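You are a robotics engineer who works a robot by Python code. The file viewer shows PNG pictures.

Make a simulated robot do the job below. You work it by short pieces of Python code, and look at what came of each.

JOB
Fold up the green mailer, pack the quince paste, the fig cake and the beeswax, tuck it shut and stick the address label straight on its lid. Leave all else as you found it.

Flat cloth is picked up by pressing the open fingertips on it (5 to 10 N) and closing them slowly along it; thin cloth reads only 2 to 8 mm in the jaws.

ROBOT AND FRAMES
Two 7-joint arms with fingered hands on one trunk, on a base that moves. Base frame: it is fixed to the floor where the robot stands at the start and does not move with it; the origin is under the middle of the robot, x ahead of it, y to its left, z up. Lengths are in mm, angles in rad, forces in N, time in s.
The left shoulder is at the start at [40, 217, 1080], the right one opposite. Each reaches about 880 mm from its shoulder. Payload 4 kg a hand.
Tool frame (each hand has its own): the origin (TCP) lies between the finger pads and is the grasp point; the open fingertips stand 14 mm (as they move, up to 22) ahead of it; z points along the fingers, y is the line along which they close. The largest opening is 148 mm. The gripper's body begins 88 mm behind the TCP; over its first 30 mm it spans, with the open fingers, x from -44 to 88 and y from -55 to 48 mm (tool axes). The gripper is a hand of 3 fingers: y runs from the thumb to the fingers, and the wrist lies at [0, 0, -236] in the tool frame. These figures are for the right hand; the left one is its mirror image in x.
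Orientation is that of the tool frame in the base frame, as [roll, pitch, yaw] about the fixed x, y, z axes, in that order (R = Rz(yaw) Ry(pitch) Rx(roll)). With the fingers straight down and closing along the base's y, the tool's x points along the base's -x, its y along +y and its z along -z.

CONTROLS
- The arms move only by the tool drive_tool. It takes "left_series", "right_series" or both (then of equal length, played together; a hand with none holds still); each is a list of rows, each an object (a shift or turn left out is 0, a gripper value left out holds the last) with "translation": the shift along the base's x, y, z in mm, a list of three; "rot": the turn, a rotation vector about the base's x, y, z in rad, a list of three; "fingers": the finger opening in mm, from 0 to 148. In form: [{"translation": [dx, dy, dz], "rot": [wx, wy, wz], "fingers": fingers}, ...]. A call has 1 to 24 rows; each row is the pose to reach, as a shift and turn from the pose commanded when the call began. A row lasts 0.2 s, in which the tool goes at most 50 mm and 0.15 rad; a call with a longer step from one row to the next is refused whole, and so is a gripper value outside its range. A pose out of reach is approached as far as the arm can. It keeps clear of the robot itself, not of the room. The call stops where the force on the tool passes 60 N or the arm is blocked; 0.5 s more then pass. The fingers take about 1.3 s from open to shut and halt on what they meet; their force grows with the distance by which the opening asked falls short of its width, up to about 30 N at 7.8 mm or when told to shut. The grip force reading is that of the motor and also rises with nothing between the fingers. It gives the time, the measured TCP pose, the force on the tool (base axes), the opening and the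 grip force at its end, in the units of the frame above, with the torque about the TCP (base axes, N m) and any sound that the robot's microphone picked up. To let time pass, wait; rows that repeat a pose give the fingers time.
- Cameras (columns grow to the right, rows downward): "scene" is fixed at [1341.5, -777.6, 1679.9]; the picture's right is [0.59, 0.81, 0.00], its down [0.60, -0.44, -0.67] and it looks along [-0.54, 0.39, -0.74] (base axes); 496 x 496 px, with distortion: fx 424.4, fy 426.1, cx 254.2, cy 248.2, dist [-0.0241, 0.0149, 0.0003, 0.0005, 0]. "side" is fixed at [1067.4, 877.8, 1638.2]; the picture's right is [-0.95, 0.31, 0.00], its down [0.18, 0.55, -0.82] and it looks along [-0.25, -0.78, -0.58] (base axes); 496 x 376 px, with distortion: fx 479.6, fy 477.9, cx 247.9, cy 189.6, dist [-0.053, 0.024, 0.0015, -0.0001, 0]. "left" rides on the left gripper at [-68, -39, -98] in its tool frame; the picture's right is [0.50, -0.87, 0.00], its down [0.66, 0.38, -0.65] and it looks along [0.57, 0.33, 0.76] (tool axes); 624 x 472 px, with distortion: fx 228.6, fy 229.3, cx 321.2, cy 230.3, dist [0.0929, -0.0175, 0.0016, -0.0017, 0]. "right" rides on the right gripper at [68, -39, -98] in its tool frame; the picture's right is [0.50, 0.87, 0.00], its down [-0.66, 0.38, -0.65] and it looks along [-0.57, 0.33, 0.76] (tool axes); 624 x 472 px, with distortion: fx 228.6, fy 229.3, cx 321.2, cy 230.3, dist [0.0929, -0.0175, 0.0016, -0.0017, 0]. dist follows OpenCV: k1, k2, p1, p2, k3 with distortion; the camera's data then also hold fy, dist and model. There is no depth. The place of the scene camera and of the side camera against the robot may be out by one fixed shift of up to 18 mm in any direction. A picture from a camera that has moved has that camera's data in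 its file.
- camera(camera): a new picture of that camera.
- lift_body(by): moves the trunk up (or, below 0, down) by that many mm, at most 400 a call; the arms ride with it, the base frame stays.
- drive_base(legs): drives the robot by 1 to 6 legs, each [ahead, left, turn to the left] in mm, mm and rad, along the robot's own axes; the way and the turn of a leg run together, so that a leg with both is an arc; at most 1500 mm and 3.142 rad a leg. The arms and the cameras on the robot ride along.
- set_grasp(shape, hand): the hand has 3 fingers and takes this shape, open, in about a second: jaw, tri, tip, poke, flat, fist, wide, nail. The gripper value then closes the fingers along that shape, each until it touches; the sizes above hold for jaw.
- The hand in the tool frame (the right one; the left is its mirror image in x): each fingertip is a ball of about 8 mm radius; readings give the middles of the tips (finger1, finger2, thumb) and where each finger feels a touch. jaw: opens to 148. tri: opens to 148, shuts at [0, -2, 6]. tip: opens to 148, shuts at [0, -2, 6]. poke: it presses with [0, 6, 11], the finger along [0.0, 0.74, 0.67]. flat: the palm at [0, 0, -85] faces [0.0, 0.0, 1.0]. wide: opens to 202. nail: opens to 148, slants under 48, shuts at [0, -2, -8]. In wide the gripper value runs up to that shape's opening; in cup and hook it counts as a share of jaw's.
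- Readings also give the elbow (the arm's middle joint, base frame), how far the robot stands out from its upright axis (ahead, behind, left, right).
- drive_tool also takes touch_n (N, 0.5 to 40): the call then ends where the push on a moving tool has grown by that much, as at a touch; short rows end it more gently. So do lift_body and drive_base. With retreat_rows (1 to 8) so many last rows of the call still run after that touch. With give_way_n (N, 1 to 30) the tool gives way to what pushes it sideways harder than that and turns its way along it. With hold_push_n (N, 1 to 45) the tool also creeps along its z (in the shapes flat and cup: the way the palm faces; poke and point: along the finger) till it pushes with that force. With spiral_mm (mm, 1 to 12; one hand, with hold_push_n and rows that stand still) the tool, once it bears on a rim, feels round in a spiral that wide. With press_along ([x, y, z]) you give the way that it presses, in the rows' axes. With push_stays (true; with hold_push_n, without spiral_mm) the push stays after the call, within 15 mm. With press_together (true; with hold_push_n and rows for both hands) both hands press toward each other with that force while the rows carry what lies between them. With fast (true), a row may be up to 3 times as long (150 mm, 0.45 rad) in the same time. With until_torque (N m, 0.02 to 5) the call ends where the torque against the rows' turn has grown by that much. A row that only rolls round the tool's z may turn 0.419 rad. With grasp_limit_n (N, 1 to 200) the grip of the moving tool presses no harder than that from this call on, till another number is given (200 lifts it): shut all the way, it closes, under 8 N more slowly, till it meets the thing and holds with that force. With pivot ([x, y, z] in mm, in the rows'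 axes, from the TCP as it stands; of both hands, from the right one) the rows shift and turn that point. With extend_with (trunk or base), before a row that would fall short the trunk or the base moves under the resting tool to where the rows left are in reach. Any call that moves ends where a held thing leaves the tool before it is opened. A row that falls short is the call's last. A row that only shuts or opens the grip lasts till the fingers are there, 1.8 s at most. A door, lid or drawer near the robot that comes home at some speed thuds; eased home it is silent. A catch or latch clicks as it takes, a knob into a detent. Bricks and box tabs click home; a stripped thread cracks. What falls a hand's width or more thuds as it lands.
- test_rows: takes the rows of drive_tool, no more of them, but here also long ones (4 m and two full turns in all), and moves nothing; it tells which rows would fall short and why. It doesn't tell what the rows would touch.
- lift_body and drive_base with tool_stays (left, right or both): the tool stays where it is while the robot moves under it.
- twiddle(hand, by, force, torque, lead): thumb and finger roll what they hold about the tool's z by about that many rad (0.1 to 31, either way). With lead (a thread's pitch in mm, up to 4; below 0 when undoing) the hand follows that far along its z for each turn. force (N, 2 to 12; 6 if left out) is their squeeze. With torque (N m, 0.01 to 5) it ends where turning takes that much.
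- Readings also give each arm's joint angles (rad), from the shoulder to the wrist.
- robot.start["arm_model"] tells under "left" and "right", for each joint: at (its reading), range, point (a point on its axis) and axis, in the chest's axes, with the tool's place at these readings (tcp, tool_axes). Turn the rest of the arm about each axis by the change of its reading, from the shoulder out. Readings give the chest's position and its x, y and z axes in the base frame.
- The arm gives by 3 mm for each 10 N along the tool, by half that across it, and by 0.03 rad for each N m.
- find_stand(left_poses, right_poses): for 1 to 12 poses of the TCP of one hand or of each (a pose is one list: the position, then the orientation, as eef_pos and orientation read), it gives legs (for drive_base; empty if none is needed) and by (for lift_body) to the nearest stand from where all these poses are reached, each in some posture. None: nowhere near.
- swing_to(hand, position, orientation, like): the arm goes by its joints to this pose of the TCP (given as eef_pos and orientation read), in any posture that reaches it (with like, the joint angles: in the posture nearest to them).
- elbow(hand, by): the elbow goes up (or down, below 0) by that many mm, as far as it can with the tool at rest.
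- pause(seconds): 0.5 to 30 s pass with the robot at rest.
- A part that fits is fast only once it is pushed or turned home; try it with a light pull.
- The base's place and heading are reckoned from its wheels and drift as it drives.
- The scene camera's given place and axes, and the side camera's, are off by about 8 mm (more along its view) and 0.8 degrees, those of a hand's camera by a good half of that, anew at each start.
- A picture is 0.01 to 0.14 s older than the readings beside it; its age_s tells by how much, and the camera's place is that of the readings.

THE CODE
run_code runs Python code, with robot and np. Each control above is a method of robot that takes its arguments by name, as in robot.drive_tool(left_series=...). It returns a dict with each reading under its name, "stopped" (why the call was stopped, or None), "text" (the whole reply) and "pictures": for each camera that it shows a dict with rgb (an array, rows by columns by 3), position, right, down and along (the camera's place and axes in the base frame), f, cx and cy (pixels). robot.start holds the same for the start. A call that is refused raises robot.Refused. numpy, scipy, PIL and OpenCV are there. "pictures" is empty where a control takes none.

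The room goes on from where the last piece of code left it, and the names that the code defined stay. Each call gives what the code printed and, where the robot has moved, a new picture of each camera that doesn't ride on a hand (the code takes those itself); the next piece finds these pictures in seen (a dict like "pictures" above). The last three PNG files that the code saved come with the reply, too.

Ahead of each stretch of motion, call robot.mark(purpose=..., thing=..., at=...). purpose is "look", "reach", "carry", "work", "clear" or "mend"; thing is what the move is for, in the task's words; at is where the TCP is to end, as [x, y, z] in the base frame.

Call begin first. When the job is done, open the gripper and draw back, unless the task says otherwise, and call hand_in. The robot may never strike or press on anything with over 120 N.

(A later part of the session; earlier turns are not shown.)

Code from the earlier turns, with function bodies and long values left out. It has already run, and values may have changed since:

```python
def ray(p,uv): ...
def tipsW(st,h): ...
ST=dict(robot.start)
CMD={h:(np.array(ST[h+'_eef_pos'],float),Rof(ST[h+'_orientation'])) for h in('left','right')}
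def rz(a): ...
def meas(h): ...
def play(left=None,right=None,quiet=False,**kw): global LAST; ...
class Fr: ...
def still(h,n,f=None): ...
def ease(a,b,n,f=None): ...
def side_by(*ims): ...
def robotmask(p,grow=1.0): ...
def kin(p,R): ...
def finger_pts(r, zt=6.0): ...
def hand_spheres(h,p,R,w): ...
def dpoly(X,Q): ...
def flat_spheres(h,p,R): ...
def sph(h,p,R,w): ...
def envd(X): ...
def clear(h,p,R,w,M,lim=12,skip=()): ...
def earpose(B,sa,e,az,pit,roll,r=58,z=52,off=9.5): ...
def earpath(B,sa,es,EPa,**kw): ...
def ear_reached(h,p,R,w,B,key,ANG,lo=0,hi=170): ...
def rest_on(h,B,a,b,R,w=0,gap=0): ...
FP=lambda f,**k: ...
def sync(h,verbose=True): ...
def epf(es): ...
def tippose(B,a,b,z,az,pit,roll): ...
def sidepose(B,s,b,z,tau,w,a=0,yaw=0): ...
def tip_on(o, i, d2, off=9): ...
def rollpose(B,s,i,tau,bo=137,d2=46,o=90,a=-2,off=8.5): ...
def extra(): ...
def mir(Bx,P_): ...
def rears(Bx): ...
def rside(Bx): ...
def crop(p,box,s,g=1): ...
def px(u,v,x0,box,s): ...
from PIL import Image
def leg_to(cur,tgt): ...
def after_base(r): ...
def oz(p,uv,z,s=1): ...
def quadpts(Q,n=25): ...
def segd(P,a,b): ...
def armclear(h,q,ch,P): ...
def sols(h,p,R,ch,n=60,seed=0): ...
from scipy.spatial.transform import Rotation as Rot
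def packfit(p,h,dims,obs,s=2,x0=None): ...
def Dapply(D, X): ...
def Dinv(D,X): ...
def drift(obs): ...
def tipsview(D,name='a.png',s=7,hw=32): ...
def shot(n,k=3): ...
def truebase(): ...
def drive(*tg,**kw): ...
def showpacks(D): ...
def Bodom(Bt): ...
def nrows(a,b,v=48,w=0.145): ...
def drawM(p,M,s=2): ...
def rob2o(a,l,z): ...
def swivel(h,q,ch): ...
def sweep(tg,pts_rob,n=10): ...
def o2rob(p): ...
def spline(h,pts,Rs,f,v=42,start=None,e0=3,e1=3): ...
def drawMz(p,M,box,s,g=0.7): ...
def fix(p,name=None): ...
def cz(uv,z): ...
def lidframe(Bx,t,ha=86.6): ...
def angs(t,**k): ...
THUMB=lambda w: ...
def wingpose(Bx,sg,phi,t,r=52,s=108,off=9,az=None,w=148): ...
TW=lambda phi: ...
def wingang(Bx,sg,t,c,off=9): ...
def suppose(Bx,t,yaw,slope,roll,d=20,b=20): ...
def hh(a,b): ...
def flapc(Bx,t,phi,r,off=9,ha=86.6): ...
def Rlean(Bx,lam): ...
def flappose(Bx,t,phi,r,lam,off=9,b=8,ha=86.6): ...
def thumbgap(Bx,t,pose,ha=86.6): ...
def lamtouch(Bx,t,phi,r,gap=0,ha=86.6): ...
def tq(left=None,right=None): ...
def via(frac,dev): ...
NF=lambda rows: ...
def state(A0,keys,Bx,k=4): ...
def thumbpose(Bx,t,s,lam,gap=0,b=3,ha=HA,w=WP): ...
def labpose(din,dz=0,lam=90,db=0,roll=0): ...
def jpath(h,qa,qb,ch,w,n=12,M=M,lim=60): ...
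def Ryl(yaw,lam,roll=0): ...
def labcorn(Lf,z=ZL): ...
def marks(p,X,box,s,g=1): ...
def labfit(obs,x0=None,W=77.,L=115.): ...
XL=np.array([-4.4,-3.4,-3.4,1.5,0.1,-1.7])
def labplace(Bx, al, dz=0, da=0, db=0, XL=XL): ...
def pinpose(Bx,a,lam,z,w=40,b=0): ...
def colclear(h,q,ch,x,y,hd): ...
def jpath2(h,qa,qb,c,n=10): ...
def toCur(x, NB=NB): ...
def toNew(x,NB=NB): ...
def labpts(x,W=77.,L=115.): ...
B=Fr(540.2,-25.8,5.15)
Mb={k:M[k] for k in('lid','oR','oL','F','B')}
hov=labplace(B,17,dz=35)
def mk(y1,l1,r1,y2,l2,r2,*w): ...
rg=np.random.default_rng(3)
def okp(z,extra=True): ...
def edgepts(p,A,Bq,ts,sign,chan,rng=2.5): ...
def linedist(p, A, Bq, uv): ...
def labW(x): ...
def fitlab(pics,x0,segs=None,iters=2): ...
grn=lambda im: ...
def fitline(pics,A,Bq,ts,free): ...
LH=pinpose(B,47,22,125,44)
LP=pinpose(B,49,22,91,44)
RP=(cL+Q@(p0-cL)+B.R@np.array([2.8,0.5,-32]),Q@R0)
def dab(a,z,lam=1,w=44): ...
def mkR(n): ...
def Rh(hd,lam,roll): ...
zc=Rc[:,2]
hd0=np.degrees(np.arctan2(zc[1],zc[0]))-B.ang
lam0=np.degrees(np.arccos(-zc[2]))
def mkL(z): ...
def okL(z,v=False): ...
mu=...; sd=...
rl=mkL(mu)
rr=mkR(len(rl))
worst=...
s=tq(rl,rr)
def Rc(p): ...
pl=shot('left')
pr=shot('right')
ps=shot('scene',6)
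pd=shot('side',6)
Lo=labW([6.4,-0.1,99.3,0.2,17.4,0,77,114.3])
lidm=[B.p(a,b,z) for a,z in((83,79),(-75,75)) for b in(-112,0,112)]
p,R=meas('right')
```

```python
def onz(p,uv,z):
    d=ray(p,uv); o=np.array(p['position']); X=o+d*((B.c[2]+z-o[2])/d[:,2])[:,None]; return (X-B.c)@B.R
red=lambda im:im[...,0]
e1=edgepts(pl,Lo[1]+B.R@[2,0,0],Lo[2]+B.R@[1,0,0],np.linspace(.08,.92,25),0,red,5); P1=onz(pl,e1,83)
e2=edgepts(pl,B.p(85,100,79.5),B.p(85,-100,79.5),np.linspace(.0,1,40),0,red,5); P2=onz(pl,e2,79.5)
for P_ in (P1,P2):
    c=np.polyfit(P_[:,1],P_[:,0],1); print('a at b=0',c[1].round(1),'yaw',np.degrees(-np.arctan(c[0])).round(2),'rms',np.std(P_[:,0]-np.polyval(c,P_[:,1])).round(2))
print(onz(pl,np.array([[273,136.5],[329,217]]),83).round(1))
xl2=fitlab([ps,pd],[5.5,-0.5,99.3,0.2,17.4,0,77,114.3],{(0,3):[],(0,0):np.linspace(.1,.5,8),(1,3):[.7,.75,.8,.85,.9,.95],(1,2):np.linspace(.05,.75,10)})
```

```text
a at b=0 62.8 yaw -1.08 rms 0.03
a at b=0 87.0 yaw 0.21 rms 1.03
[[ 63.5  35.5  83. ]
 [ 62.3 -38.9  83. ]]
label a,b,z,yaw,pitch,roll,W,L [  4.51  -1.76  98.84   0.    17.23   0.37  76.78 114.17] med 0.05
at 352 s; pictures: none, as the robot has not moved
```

```python
rg_=lambda im:im[...,0]-im[...,1]
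e2=edgepts(pl,B.p(86,110,79.5),B.p(86,-105,79.5),np.linspace(.0,1,40),0,rg_,4); P2=onz(pl,e2,79.5)
print(P2[:,:2].round(1).tolist())
c=np.polyfit(P2[:,1],P2[:,0],1); print('hinge a',c[1].round(1),'yaw',np.degrees(-np.arctan(c[0])).round(2),np.std(P2[:,0]-np.polyval(c,P2[:,1])).round(2))
m=np.abs(P2[:,1])<60; c=np.polyfit(P2[m,1],P2[m,0],1); print('mid hinge a',c[1].round(1),'yaw',np.degrees(-np.arctan(c[0])).round(2))
e3=edgepts(pr,B.p(84,-35,79.5),B.p(84,-110,79.5),np.linspace(0,1,20),0,rg_,5); P3=onz(pr,e3,79.5); c=np.polyfit(P3[:,1],P3[:,0],1); print('right cam hinge',c[1].round(1),np.degrees(-np.arctan(c[0])).round(2))
xl3=fitlab([ps,pd,pl],xl2,{(0,3):[],(0,0):np.linspace(.1,.5,8),(1,3):[.7,.75,.8,.85,.9,.95],(1,2):np.linspace(.05,.75,10),(2,0):[],(2,3):[],(2,1):[],(2,2):[]})
e4=edgepts(pl,Lo[2]+B.R@[0,-1,0],Lo[3],np.linspace(.35,.95,20),0,red,4)
# intersect with the label's plane
C=labW(xl2); n=np.cross(C[1]-C[0],C[3]-C[0]); d=ray(pl,e4); o=np.array(pl['position']); X=o+d*(((C[0]-o)@n)/(d@n))[:,None]; X=(X-B.c)@B.R; c=np.polyfit(X[:,0],X[:,1],1); print('label right edge b',c[1].round(1),'yaw',np.degrees(np.arctan(c[0])).round(2))
crop(pl,(180,0,420,380),3).save('c.png')
```

```text
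[[87.3, 109.9], [84.3, 104.7], [85.1, 99.1], [86.5, 93.4], [87.7, 87.8], [87.7, 82.2], [87.7, 76.7], [87.6, 71.2], [87.5, 65.7], [87.5, 60.2], [87.3, 54.7], [87.3, 49.2], [87.2, 43.7], [87.2, 38.2], [87.1, 32.7], [87.1, 27.2], [87.1, 21.7], [86.8, 16.2], [86.9, 10.6], [86.8, 5.1], [86.6, -0.3], [86.6, -5.9], [86.5, -11.4], [86.5, -16.9], [86.3, -22.4], [86.4, -27.9], [86.2, -33.4], [86.3, -38.9], [86.1, -44.4], [86.0, -49.9], [86.0, -55.4], [85.8, -60.9], [85.9, -66.4], [85.7, -71.9], [85.6, -77.4], [85.7, -82.9], [85.6, -88.4], [85.3, -93.9], [85.2, -99.4], [85.1, -104.9]]
hinge a 86.5 yaw -0.45 0.67
mid hinge a 86.7 yaw -0.73
right cam hinge 87.7 0.3
label a,b,z,yaw,pitch,roll,W,L [  4.51  -1.76  98.84   0.    17.23   0.36  76.78 114.17] med 0.05
label right edge b -39.8 yaw -0.86
at 352 s; pictures: c.png
```

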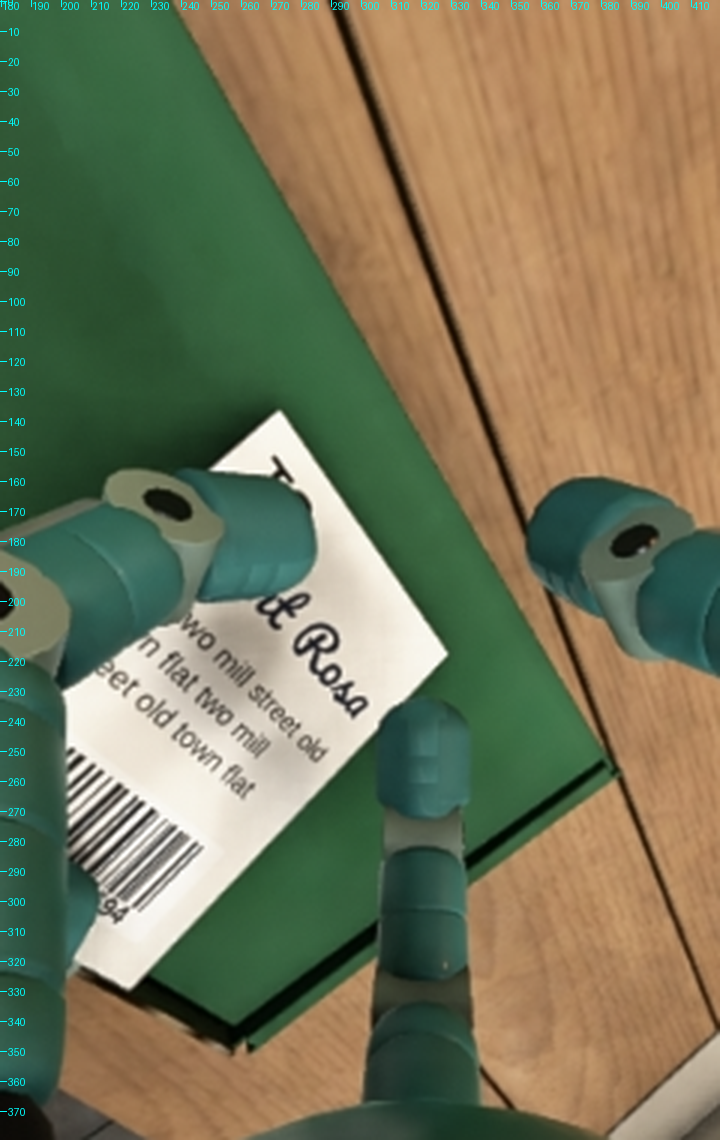

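```python
cL=B.p(4.5,-1.7,99); Q=rz(0.3); p0,R0=CMD['right']
RP2=(cL+Q@(p0-cL)+B.R@np.array([2,1.5,-0.5]),Q@R0); RP3=(RP2[0]+[0,0,-2.7],RP2[1])
rr=[(*RP2,0),(*RP2,0),(RP2[0]+[0,0,-1.4],RP2[1],0),(*RP3,0),(*RP3,0)]
L1_=pinpose(B,55.4,22,96.5,44,b=-1.5)
rl=NF(ease(CMD['left'],L1_[:2],5))
s=tq(rl,rr); print(s); assert 'fall short' not in s
robot.mark(purpose='carry',thing='address label',at=RP3[0].round().tolist())
r=play(left=rl,right=NF(rr))
print([np.round(B.R.T@(x-B.c),1) for x in tipsW(ST,'left')])
if 'out of reach' not in r['text'] and not r['stopped']:
    robot.mark(purpose='work',thing='address label (pin its far end)',at=(L1_[0]+[0,0,-5]).round().tolist())
    try:
        r=play(left=still('left',4),hold_push_n=4,push_stays=True,press_along=[0,0,-1])
    except robot.Refused as e: print('refused',e)
print(r['text'][:300]); print(ST['right_wrist_force'],ST['right_touch'],ST['right_width'])
print([np.round(B.R.T@(x-B.c),1) for x in tipsW(ST,'left')])
pl=shot('left'); pr=shot('right'); side_by(Image.fromarray(pl['rgb']).resize((936,708),Image.LANCZOS),Image.fromarray(pr['rgb']).resize((936,708),Image.LANCZOS)).save('b.png')
ps=shot('scene',4); pd=shot('side',4)
Lo=labW([6.4,-0.1,96.3,0.2,17.4,0,77,114.3])
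side_by(marks(ps,Lo,(252,120,362,235),8),marks(pd,Lo,(252,165,370,285),8)).save('a.png')
```

```text
every row is in reach
t 353.6 stopped: None
  left pos [605.5, -21.7, 891.1] ori [-2.755, 0.0, -1.487] F [0.9, -0.1, -0.6] T [0.0, 0.01, 0.02] w 44.0 g 0.0
  right pos [498.1, -32.2, 891.9] ori [-1.898, 0.029, -1.492] F [0.0, -0.3, 0.7] T [0.02, 0.0, -0.03] w 0.8 g 15.3
  > right_touch: [-, -, [0.4, -3.1, 4.9]]
[array([53.5, 23.8, 98.4]), array([ 54. , -27.9,  98.1]), array([ 95.2,  -2. , 114.6])]
t 355.0 stopped: None
  left pos [604.6, -22.6, 885.9] ori [-2.755, 0.0, -1.489] F [0.7, 0.2, 3.5] T [0.0, 0.04, -0.04] w 44.3 g 0.0
  > left_touch: [[-23.2, 17.7, 14.9], [22.7, 17.1, 15.3], -]
  > right_touch: [-, -, [0.1, -4.3, 5.6]]
time_s: 355.0
left_eef_pos: [604.6, -22.6, 885.9]
left_orientation: [-2.755, 0.0, -1.489]
left_wrist_force: [0.7, 0.2, 3.5]
left_mean force: [0.1, 0.17, 1.08]
left_still pressing with: 4
left_ft_torque: [0.0, 0.04, -0.04]
left_width: 44.3
left_grip_force: 0.0
left_shape: jaw
left_fingertips: [[-26.8
[-0.4, 0.3, -0.6] [None, None, [0.1, -4.3, 5.6]] 0.8
[array([53.5, 24.3, 95. ]), array([ 53.2, -28.1,  94.5]), array([ 94.3,  -2.8, 109.4])]
at 355 s; pictures: scene, side, b.png, a.png
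```

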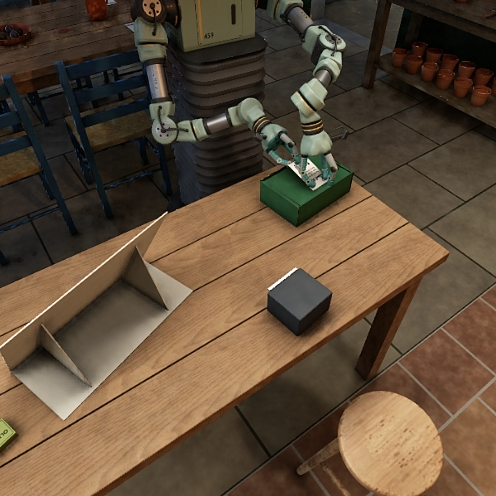

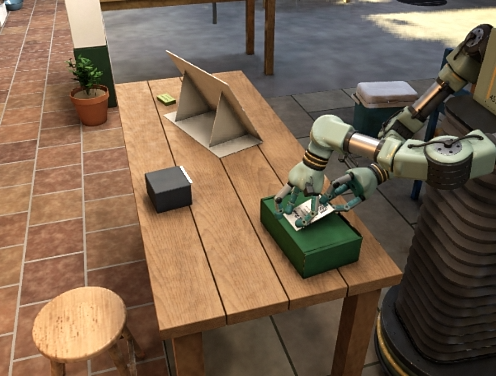

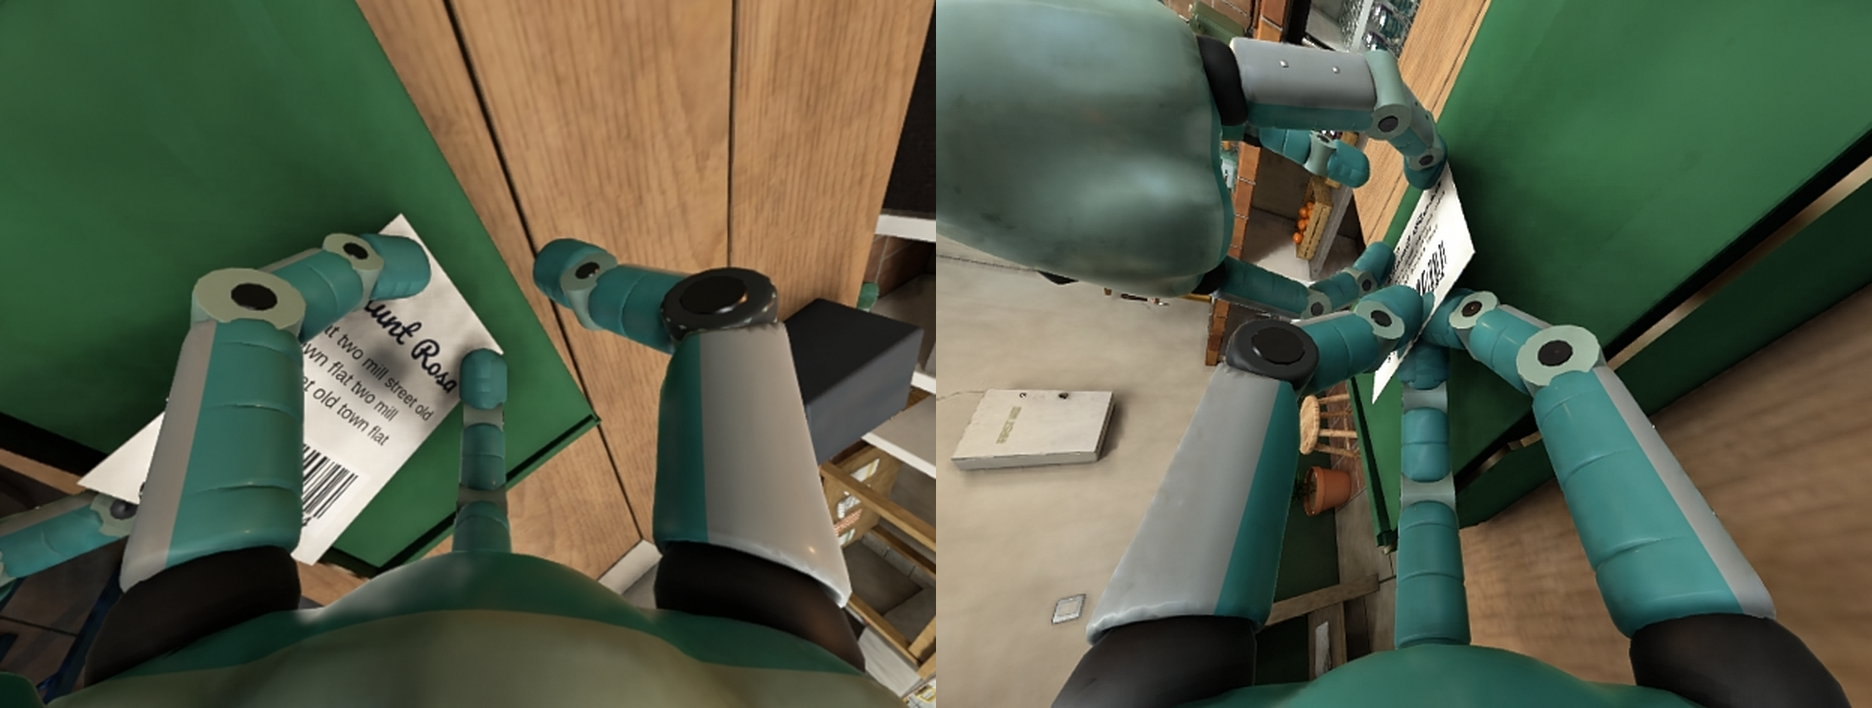

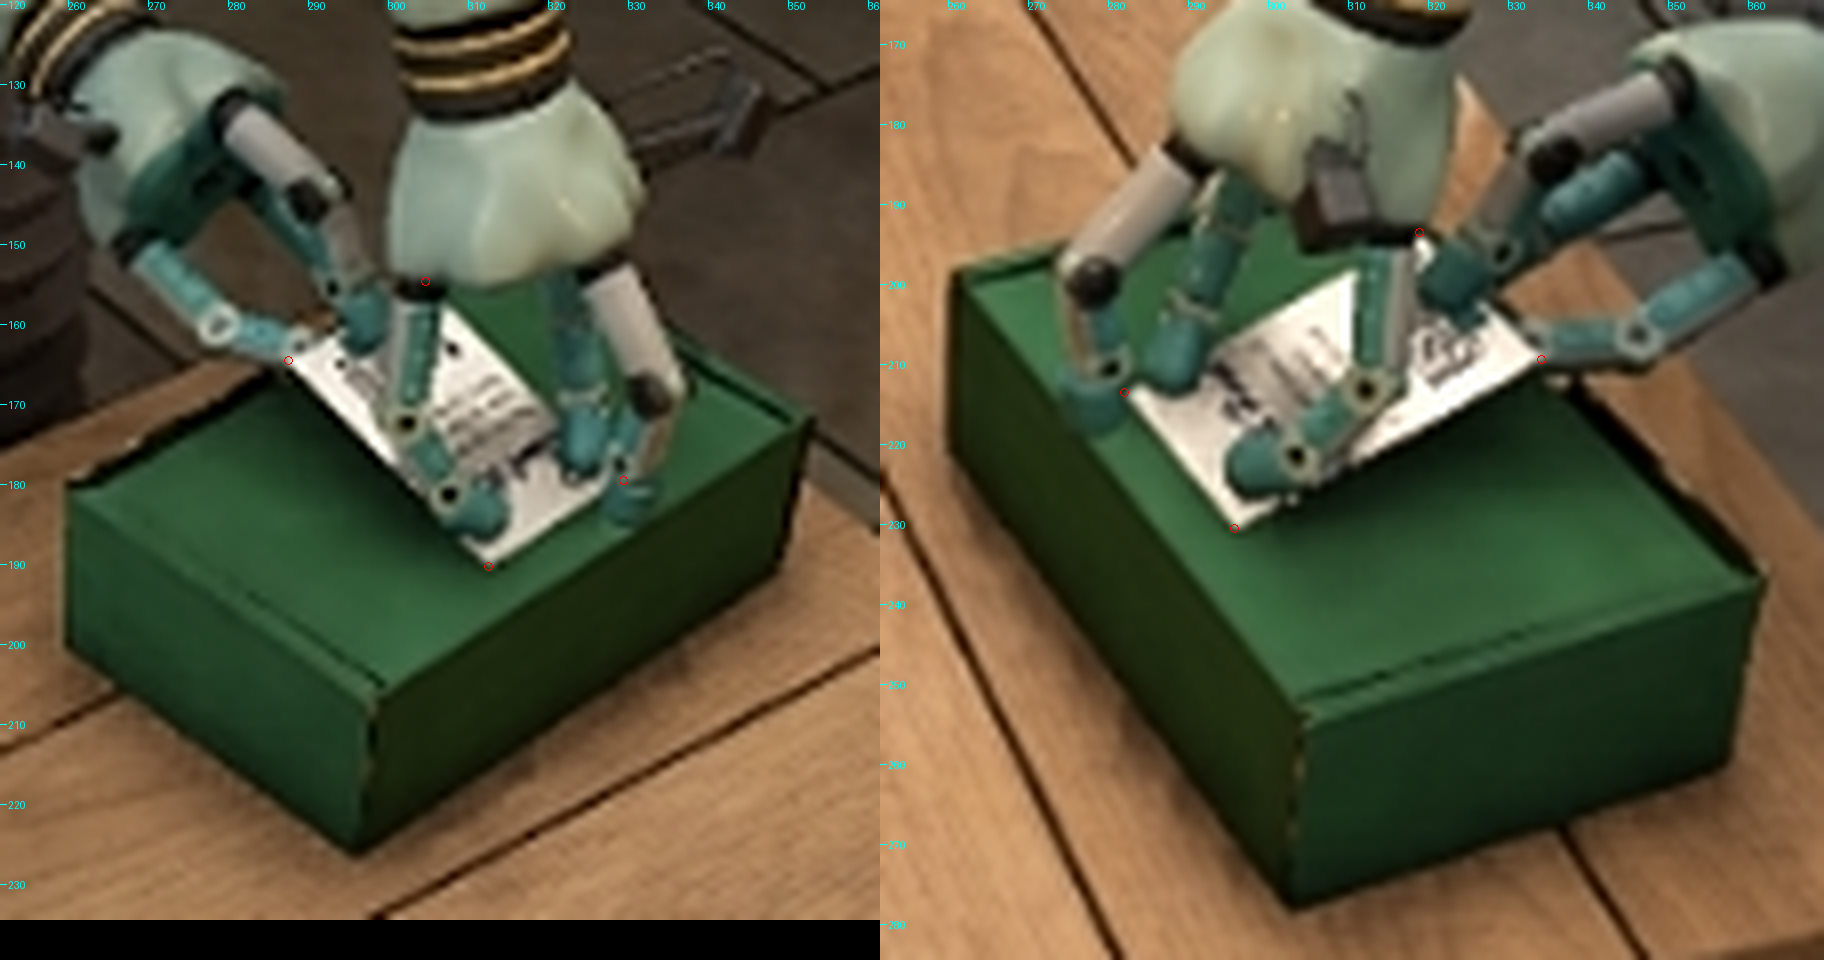

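```python
p0,R0=CMD['right']; aB=B.R[:,0]
rr=[(p0,R0,26)]+[(p0-d*aB+[0,0,-z],R0,26) for d,z in((2,1),(7,3),(13,4),(19,4),(26,4),(33,3))]
s=tq(None,rr); print(s); assert 'fall short' not in s
print([clear('right',x[0],x[1],26,Mb,12) for x in rr])
robot.mark(purpose='clear',thing='address label',at=rr[-1][0].round().tolist())
r=play(right=rr,touch_n=3)
print(r['text'][:420])
print([np.round(B.R.T@(x-B.c),1) for x in tipsW(ST,'left')],[np.round(B.R.T@(x-B.c),1) for x in tipsW(ST,'right')])
pl=shot('left'); pr=shot('right'); side_by(Image.fromarray(pl['rgb']).resize((936,708),Image.LANCZOS),Image.fromarray(pr['rgb']).resize((936,708),Image.LANCZOS)).save('b.png')
ps=shot('scene',4); pd=shot('side',4)
Lo=labW([4,0,78.5,0.2,-1.5,0,77,114.3])
side_by(marks(ps,Lo,(252,120,362,235),8),marks(pd,Lo,(252,165,370,285),8)).save('a.png')
```

```text
every row is in reach
[{'lid:f1': 9, 'lid:f2': 11, 'F:f1': 7, 'F:f2': 9}, {'lid:f1': 8, 'lid:f2': 10, 'F:f1': 6, 'F:f2': 8}, {'lid:f1': 6, 'lid:f2': 8, 'F:f1': 4, 'F:f2': 6}, {'lid:f1': 6, 'lid:f2': 7, 'F:f1': 2, 'F:f2': 4}, {'lid:f1': 6, 'lid:f2': 7, 'F:f1': 1, 'F:f2': 3}, {'lid:f1': 8, 'lid:f2': 9, 'F:f1': 2, 'F:f2': 3}, {'lid:f1': 9, 'lid:f2': 10, 'F:f1': 4, 'F:f2': 6}]
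t 358.0 stopped: None
  right pos [465.9, -35.3, 887.6] ori [-1.898, 0.029, -1.49] F [0.1, -1.1, -0.1] T [0.02, -0.04, -0.02] w 25.5 g 0.1
  > left_touch: [[-23.2, 19.0, 15.5], [22.7, 19.2, 15.3], -]
time_s: 358.0
left_eef_pos: [605.0, -22.2, 881.6]
left_orientation: [-2.755, -0.002, -1.489]
left_wrist_force: [-1.0, -0.2, 3.5]
left_still pressing with: 4
left_ft_torque: [-0.03, 0.05, -0.02]
left_width: 43.9
left_grip_force: 0.1
left_shape: jaw
left_fingertips: [[-26.4, 15.1, 5.6], [25.5, 15.1, 6.0], [0.0, -29.6, 6.4]]
left_touch: [[-23.2, 19.0, 15.5], [22.7, 19.2, 15.3], -]
left_joint angles: [1.321, 0.127, -1.45
[array([53.2, 24.2, 89. ]), array([ 52.9, -27.7,  88.7]), array([ 94.7,  -2.5, 105.1])] [array([-73.3, -20.2,  93.1]), array([-72.2,  16.9,  94.2]), array([-63. ,  -3. , 124.3])]
at 358 s; pictures: scene, side, b.png, a.png
```

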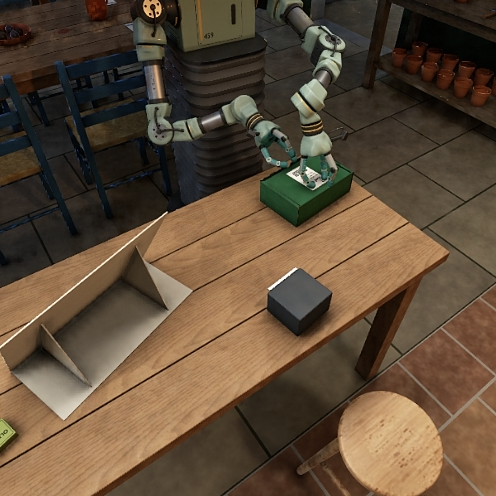

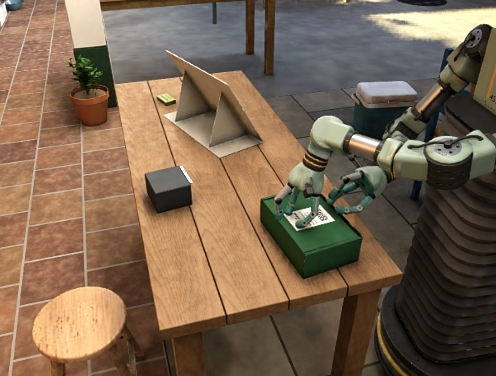

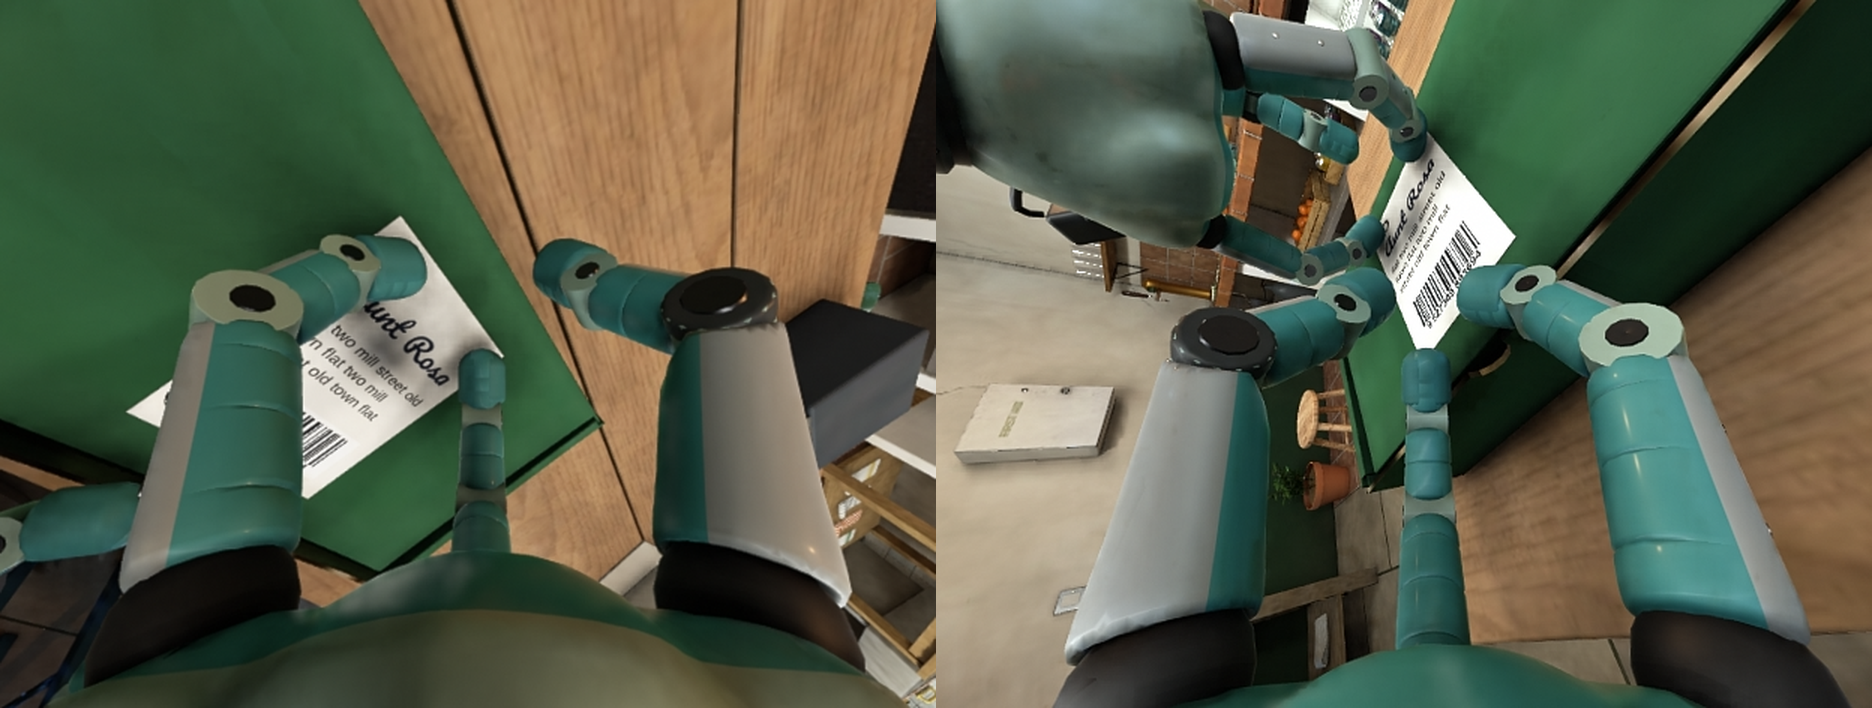

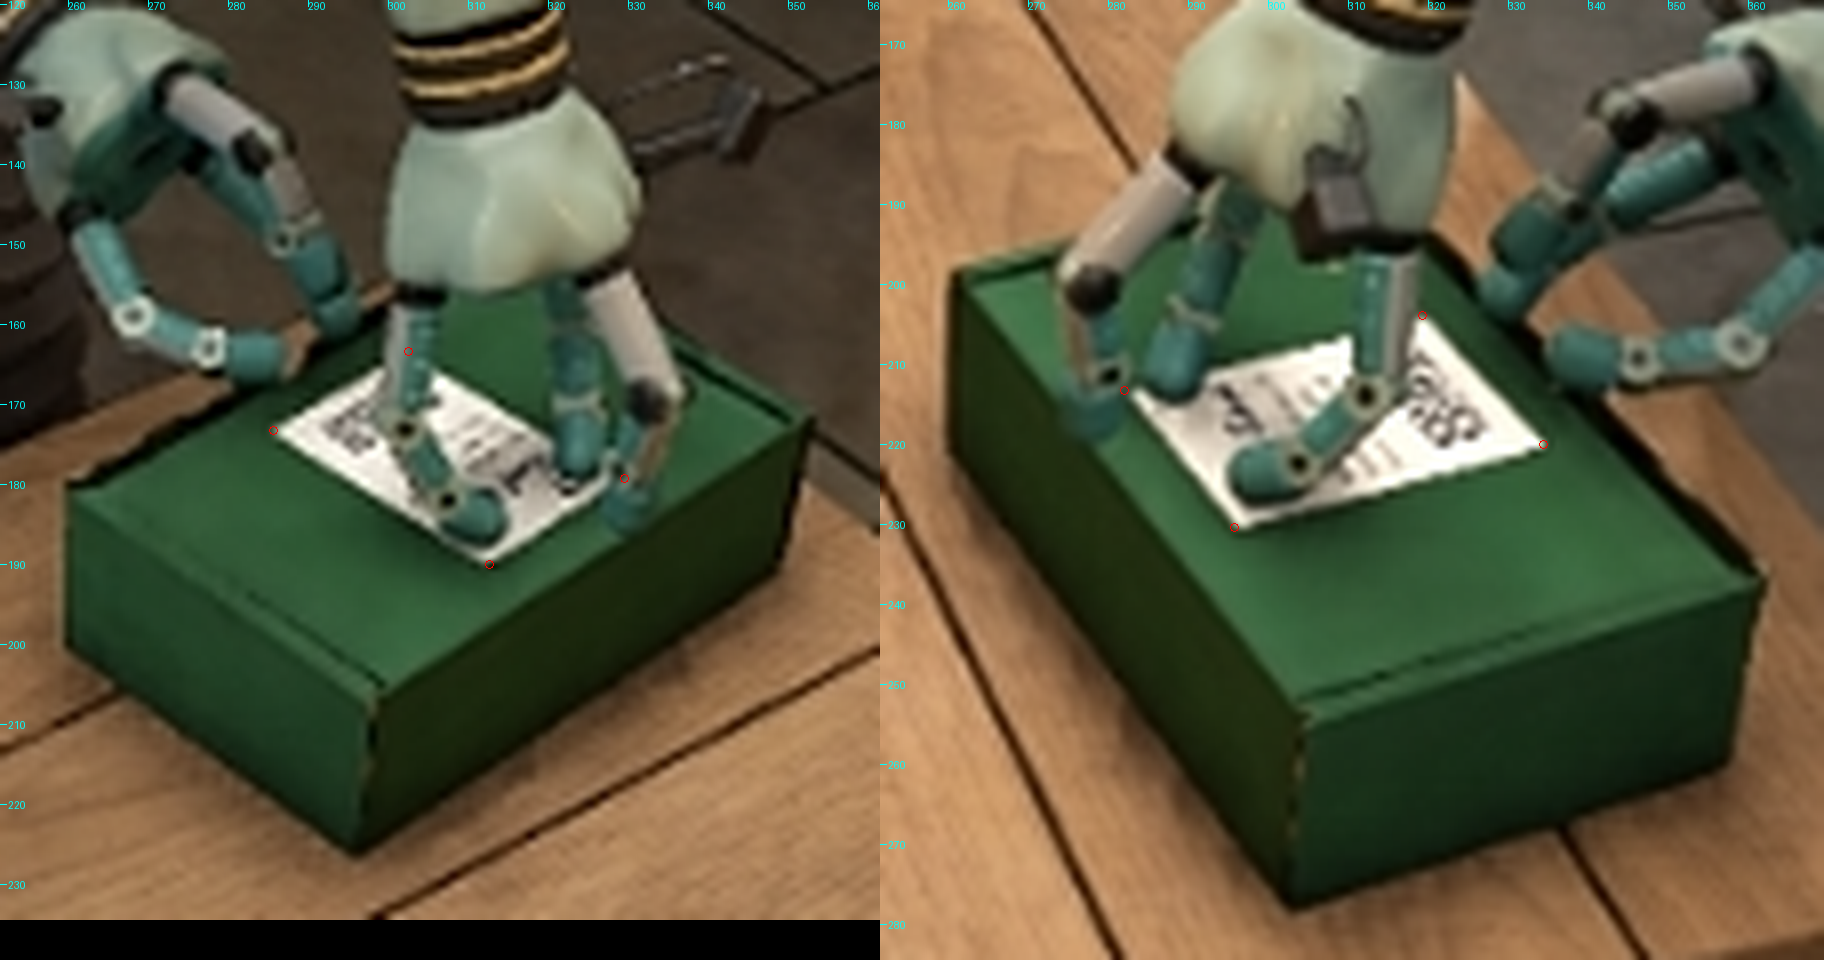

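```python
p0,R0=CMD['right']
Rend=Rlean(B,78)
rr=spline('right',[p0+[0,-14,26],np.array([470,-130,965.]),np.array([465,-270,985.])],[R0,Rlean(B,74),Rend],[26,30,90,148],v=42,e0=3,e1=2)
s=tq(None,rr); print(len(rr),s); assert 'fall short' not in s
xl_=(*meas('left'),44)
for x in rr: print(x[0].round(),round(x[2]),hh(xl_,x),clear('right',*x,Mb,25))
assert min(hh(xl_,x) for x in rr)>25
robot.mark(purpose='clear',thing='address label',at=rr[-1][0].round().tolist())
r=play(right=rr)
print(ST['left_wrist_force'],ST['left_joint angles'],ST['right_elbow'])
sync('left')
d1=[pinpose(B,52,21,96,44,b=-1),pinpose(B,38,14,103,44,b=-1),pinpose(B,18,7,103,44),pinpose(B,4,2,99,44),pinpose(B,0,1,93,44),pinpose(B,0,1,89.5,44)]
d2=[pinpose(B,-2,1,94,44),pinpose(B,-14,1,99,44),pinpose(B,-30,1,98,44),pinpose(B,-39,1,92,44),pinpose(B,-40,1,88.5,44)]
print(tq(NF(d1+d2),None))
```

```text
9 every row is in reach
[466. -39. 898.] 27 63 {'lid:f1': 19, 'lid:f2': 20, 'F:f1': 14, 'F:f2': 15}
[466. -49. 915.] 31 53 {}
[467. -72. 935.] 50 43 {}
[ 469. -109.  957.] 76 58 {}
[ 470. -147.  969.] 97 76 {}
[ 469. -186.  977.] 114 93 {}
[ 468. -227.  983.] 131 119 {}
[ 466. -255.  985.] 142 139 {}
[ 465. -270.  985.] 148 149 {}
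t 360.3 stopped: None
  right pos [464.1, -270.7, 984.8] ori [-1.781, 0.005, -1.482] F [0.5, -0.3, 0.2] T [0.02, -0.02, 0.03] w 133.8 g 0.1
  > left_touch: [[-23.0, 18.0, 15.0], [22.1, 19.1, 15.9], -]
[0.6, -0.1, 4.2] [1.321, 0.127, -1.452, 1.044, -2.677, 1.628, 0.702] [27.8, -480.2, 1007.7]
left commanded minus measured [ 0.2  0.8 -1. ]
every row is in reach
at 360 s; pictures: scene, side
```

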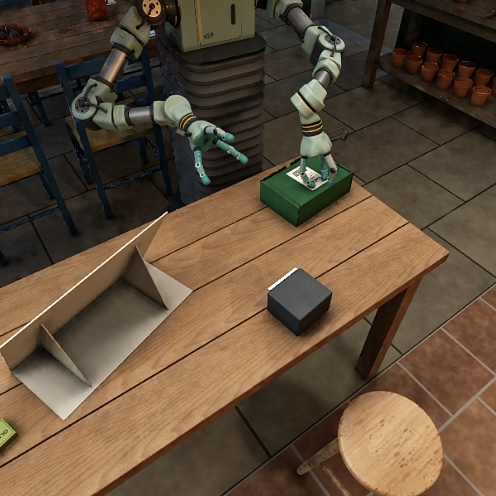

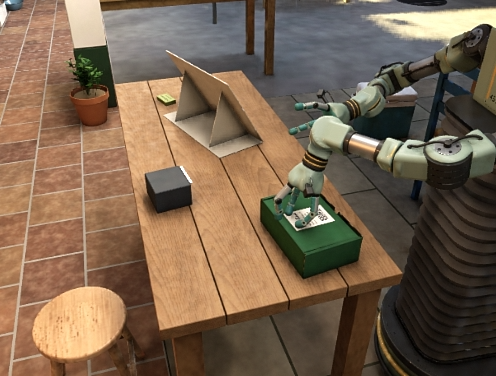

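```python
robot.mark(purpose='work',thing='address label (press it down)',at=d1[-1][0].round().tolist())
r=play(left=still('left',4),hold_push_n=10,press_along=[0,0,-1]); sync('left')
print([np.round(B.R.T@(x-B.c),1) for x in tipsW(ST,'left')], r.get('heard'))
s=tq(NF(d1),None); assert 'fall short' not in s, s
r=play(left=NF(d1)); assert 'out of reach' not in r['text']
pl1=shot('left',1)
r=play(left=still('left',5),hold_push_n=12,press_along=[0,0,-1]); sync('left')
print([np.round(B.R.T@(x-B.c),1) for x in tipsW(ST,'left')], r.get('heard'))
pl=shot('left'); side_by(Image.fromarray(pl1['rgb']).resize((936,708),Image.LANCZOS),Image.fromarray(pl['rgb']).resize((936,708),Image.LANCZOS)).save('b.png')
ps=shot('scene',4); pd=shot('side',4)
side_by(marks(ps,Lo,(252,120,362,235),8),marks(pd,Lo,(252,165,370,285),8)).save('a.png')
```

```text
t 361.5 stopped: None
  left pos [604.5, -22.6, 881.9] ori [-2.753, -0.001, -1.483] F [-1.7, 2.0, 10.9] T [0.11, 0.12, -0.04] w 44.4 g 0.0
  > left_touch: [[-22.6, 17.6, 14.1], [21.3, 17.7, 13.8], -]
left commanded minus measured [ 0.7  0.8 -5.3]
[array([53.6, 23.3, 90.3]), array([ 52.7, -27.8,  90.1]), array([ 94.1,  -2.6, 105.5])] None
t 363.8 stopped: None
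  left pos [556.0, -24.1, 877.0] ori [-3.124, -0.001, -1.485] F [-0.1, -0.3, -0.3] T [-0.04, 0.0, 0.0] w 43.9 g 0.1
t 365.0 stopped: None
  left pos [555.8, -23.8, 875.3] ori [-3.121, -0.004, -1.482] F [-1.3, 0.2, 11.5] T [-0.04, -0.05, 0.07] w 45.1 g 0.0
  > left_touch: [[-27.2, 12.3, 15.6], [25.0, 13.6, 14.8], [-0.6, -32.4, 14.9]]
left commanded minus measured [-0.6  0.  -6.9]
[array([ 1. , 27. , 87.2]), array([  1.1, -25.5,  87.6]), array([45.4,  0.5, 87.8])] None
at 365 s; pictures: scene, side, b.png, a.png
```

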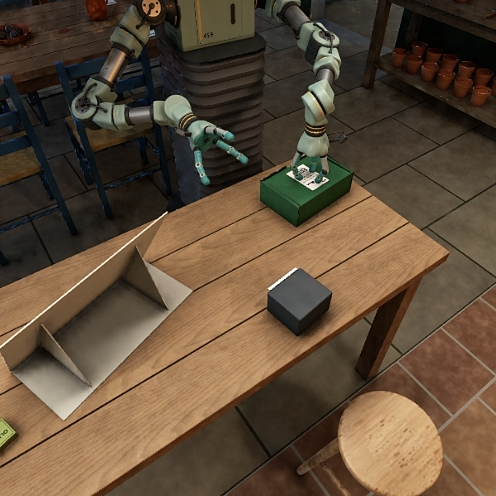

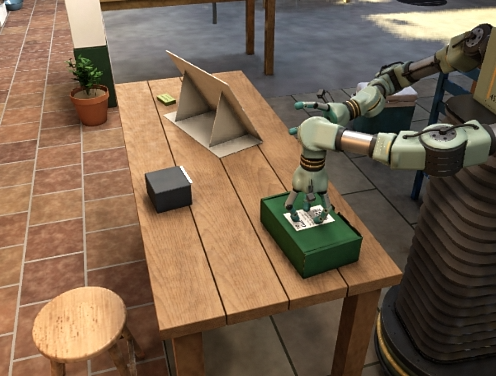

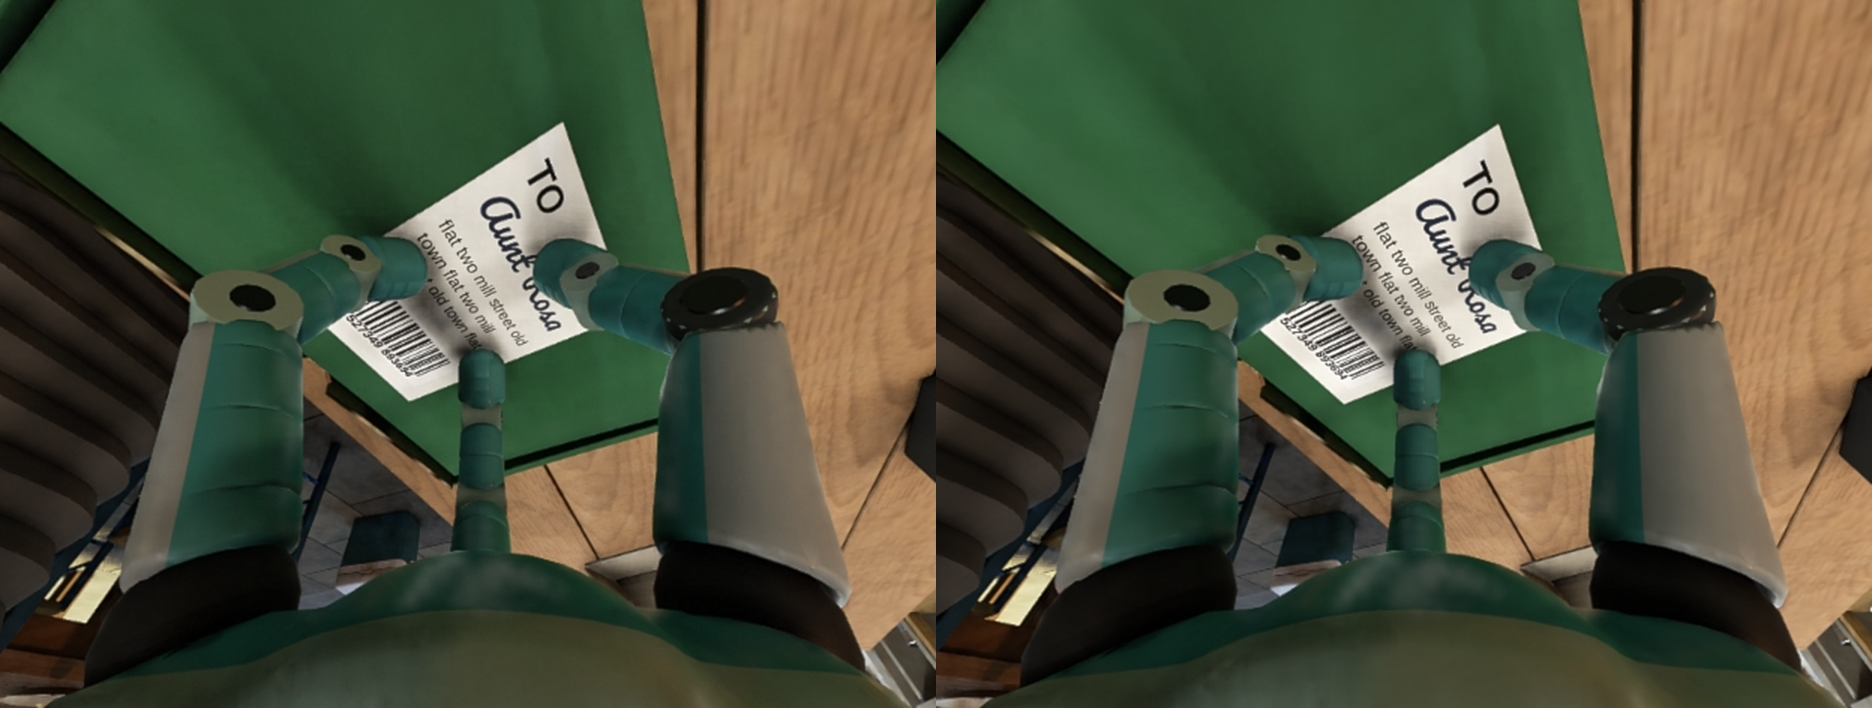

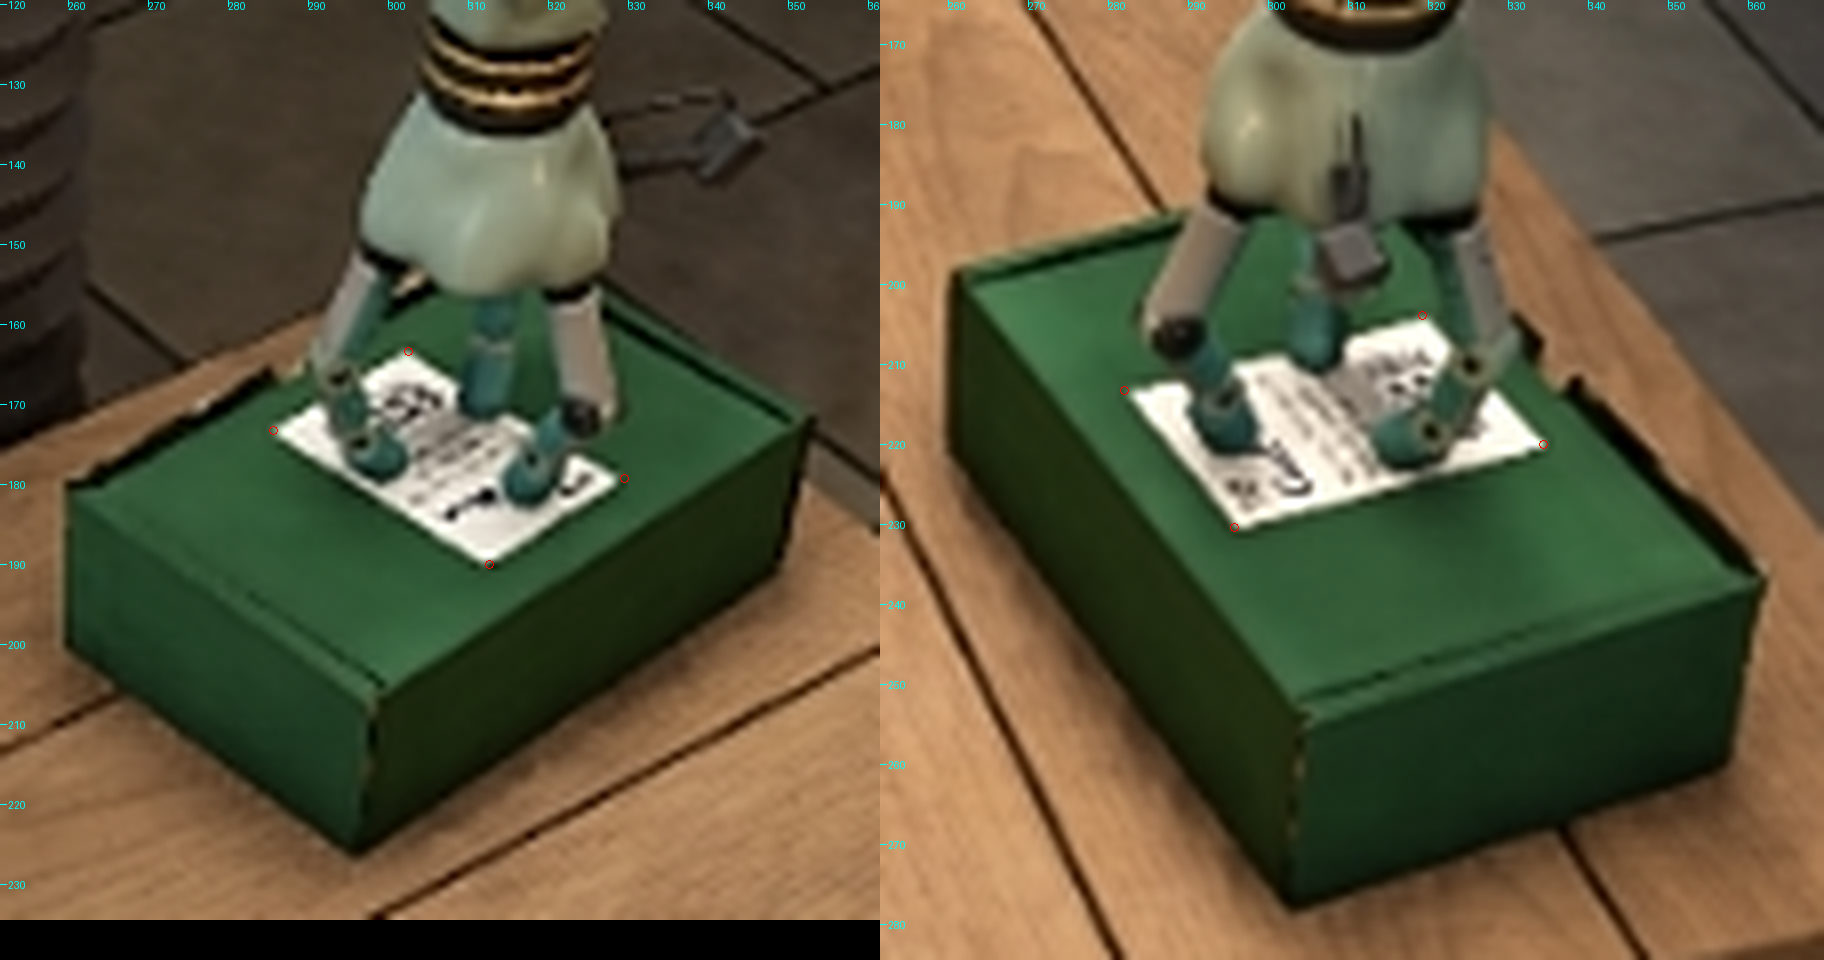

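```python
d2=[pinpose(B,0,1,93,44),pinpose(B,-10,1,99,44),pinpose(B,-29,1,99,44),pinpose(B,-40,1,93,44),pinpose(B,-42,1,88.5,44)]
s=tq(NF(d2),None); assert 'fall short' not in s, s
robot.mark(purpose='work',thing='address label (press it down)',at=d2[-1][0].round().tolist())
r=play(left=NF(d2)); assert 'out of reach' not in r['text']
r=play(left=still('left',5),hold_push_n=12,press_along=[0,0,-1]); sync('left')
print([np.round(B.R.T@(x-B.c),1) for x in tipsW(ST,'left')], r.get('heard'))
ps=shot('scene',2); pd=shot('side',2)
side_by(marks(ps,Lo,(252,120,362,235),8),marks(pd,Lo,(252,165,370,285),8)).save('a.png')
p0,R0=CMD['left']
rl=spline('left',[p0+[0,0,28],p0+[-15,45,105],np.array([440,190,1030.])],[R0,R0,rz(-12)@Rlean(B,8)],[44,46,100,148],v=42,e0=3,e1=3)
s=tq(rl,None); print(len(rl),s)
for x in rl: print(x[0].round(),round(x[2]),clear('left',*x,Mb,25))
```

```text
t 366.4 stopped: None
  left pos [513.5, -29.0, 877.6] ori [-3.128, 0.007, -1.481] F [0.5, 0.0, 0.3] T [-0.02, 0.04, 0.0] w 44.4 g 0.2
t 368.0 stopped: None
  left pos [514.4, -29.4, 874.0] ori [-3.119, 0.0, -1.482] F [-1.4, 0.5, 12.8] T [0.14, -0.15, 0.0] w 44.5 g 0.0
  > left_touch: [[-27.5, 13.1, 15.1], [26.3, 11.5, 14.7], [0.2, -32.2, 15.1]]
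left commanded minus measured [-0.1 -0.5 -6.6]
[array([-40.8,  25.1,  86. ]), array([-40.6, -27.4,  86.2]), array([ 3.6, -0.9, 86.7])] None
11 every row is in reach
[514. -30. 877.] 45 {'lid:f1': 4, 'lid:f2': 4, 'lid:th': 4}
[514. -30. 897.] 47 {'lid:f1': 23, 'lid:f2': 23, 'lid:th': 23}
[512. -22. 925.] 64 {}
[504.   1. 960.] 87 {}
[495.  27. 981.] 104 {}
[486.  55. 998.] 114 {}
[ 475.   88. 1012.] 124 {}
[ 462.  126. 1023.] 133 {}
[ 451.  157. 1028.] 141 {}
[ 444.  179. 1030.] 146 {}
[ 440.  190. 1030.] 148 {}
at 368 s; pictures: scene, side, a.png
```

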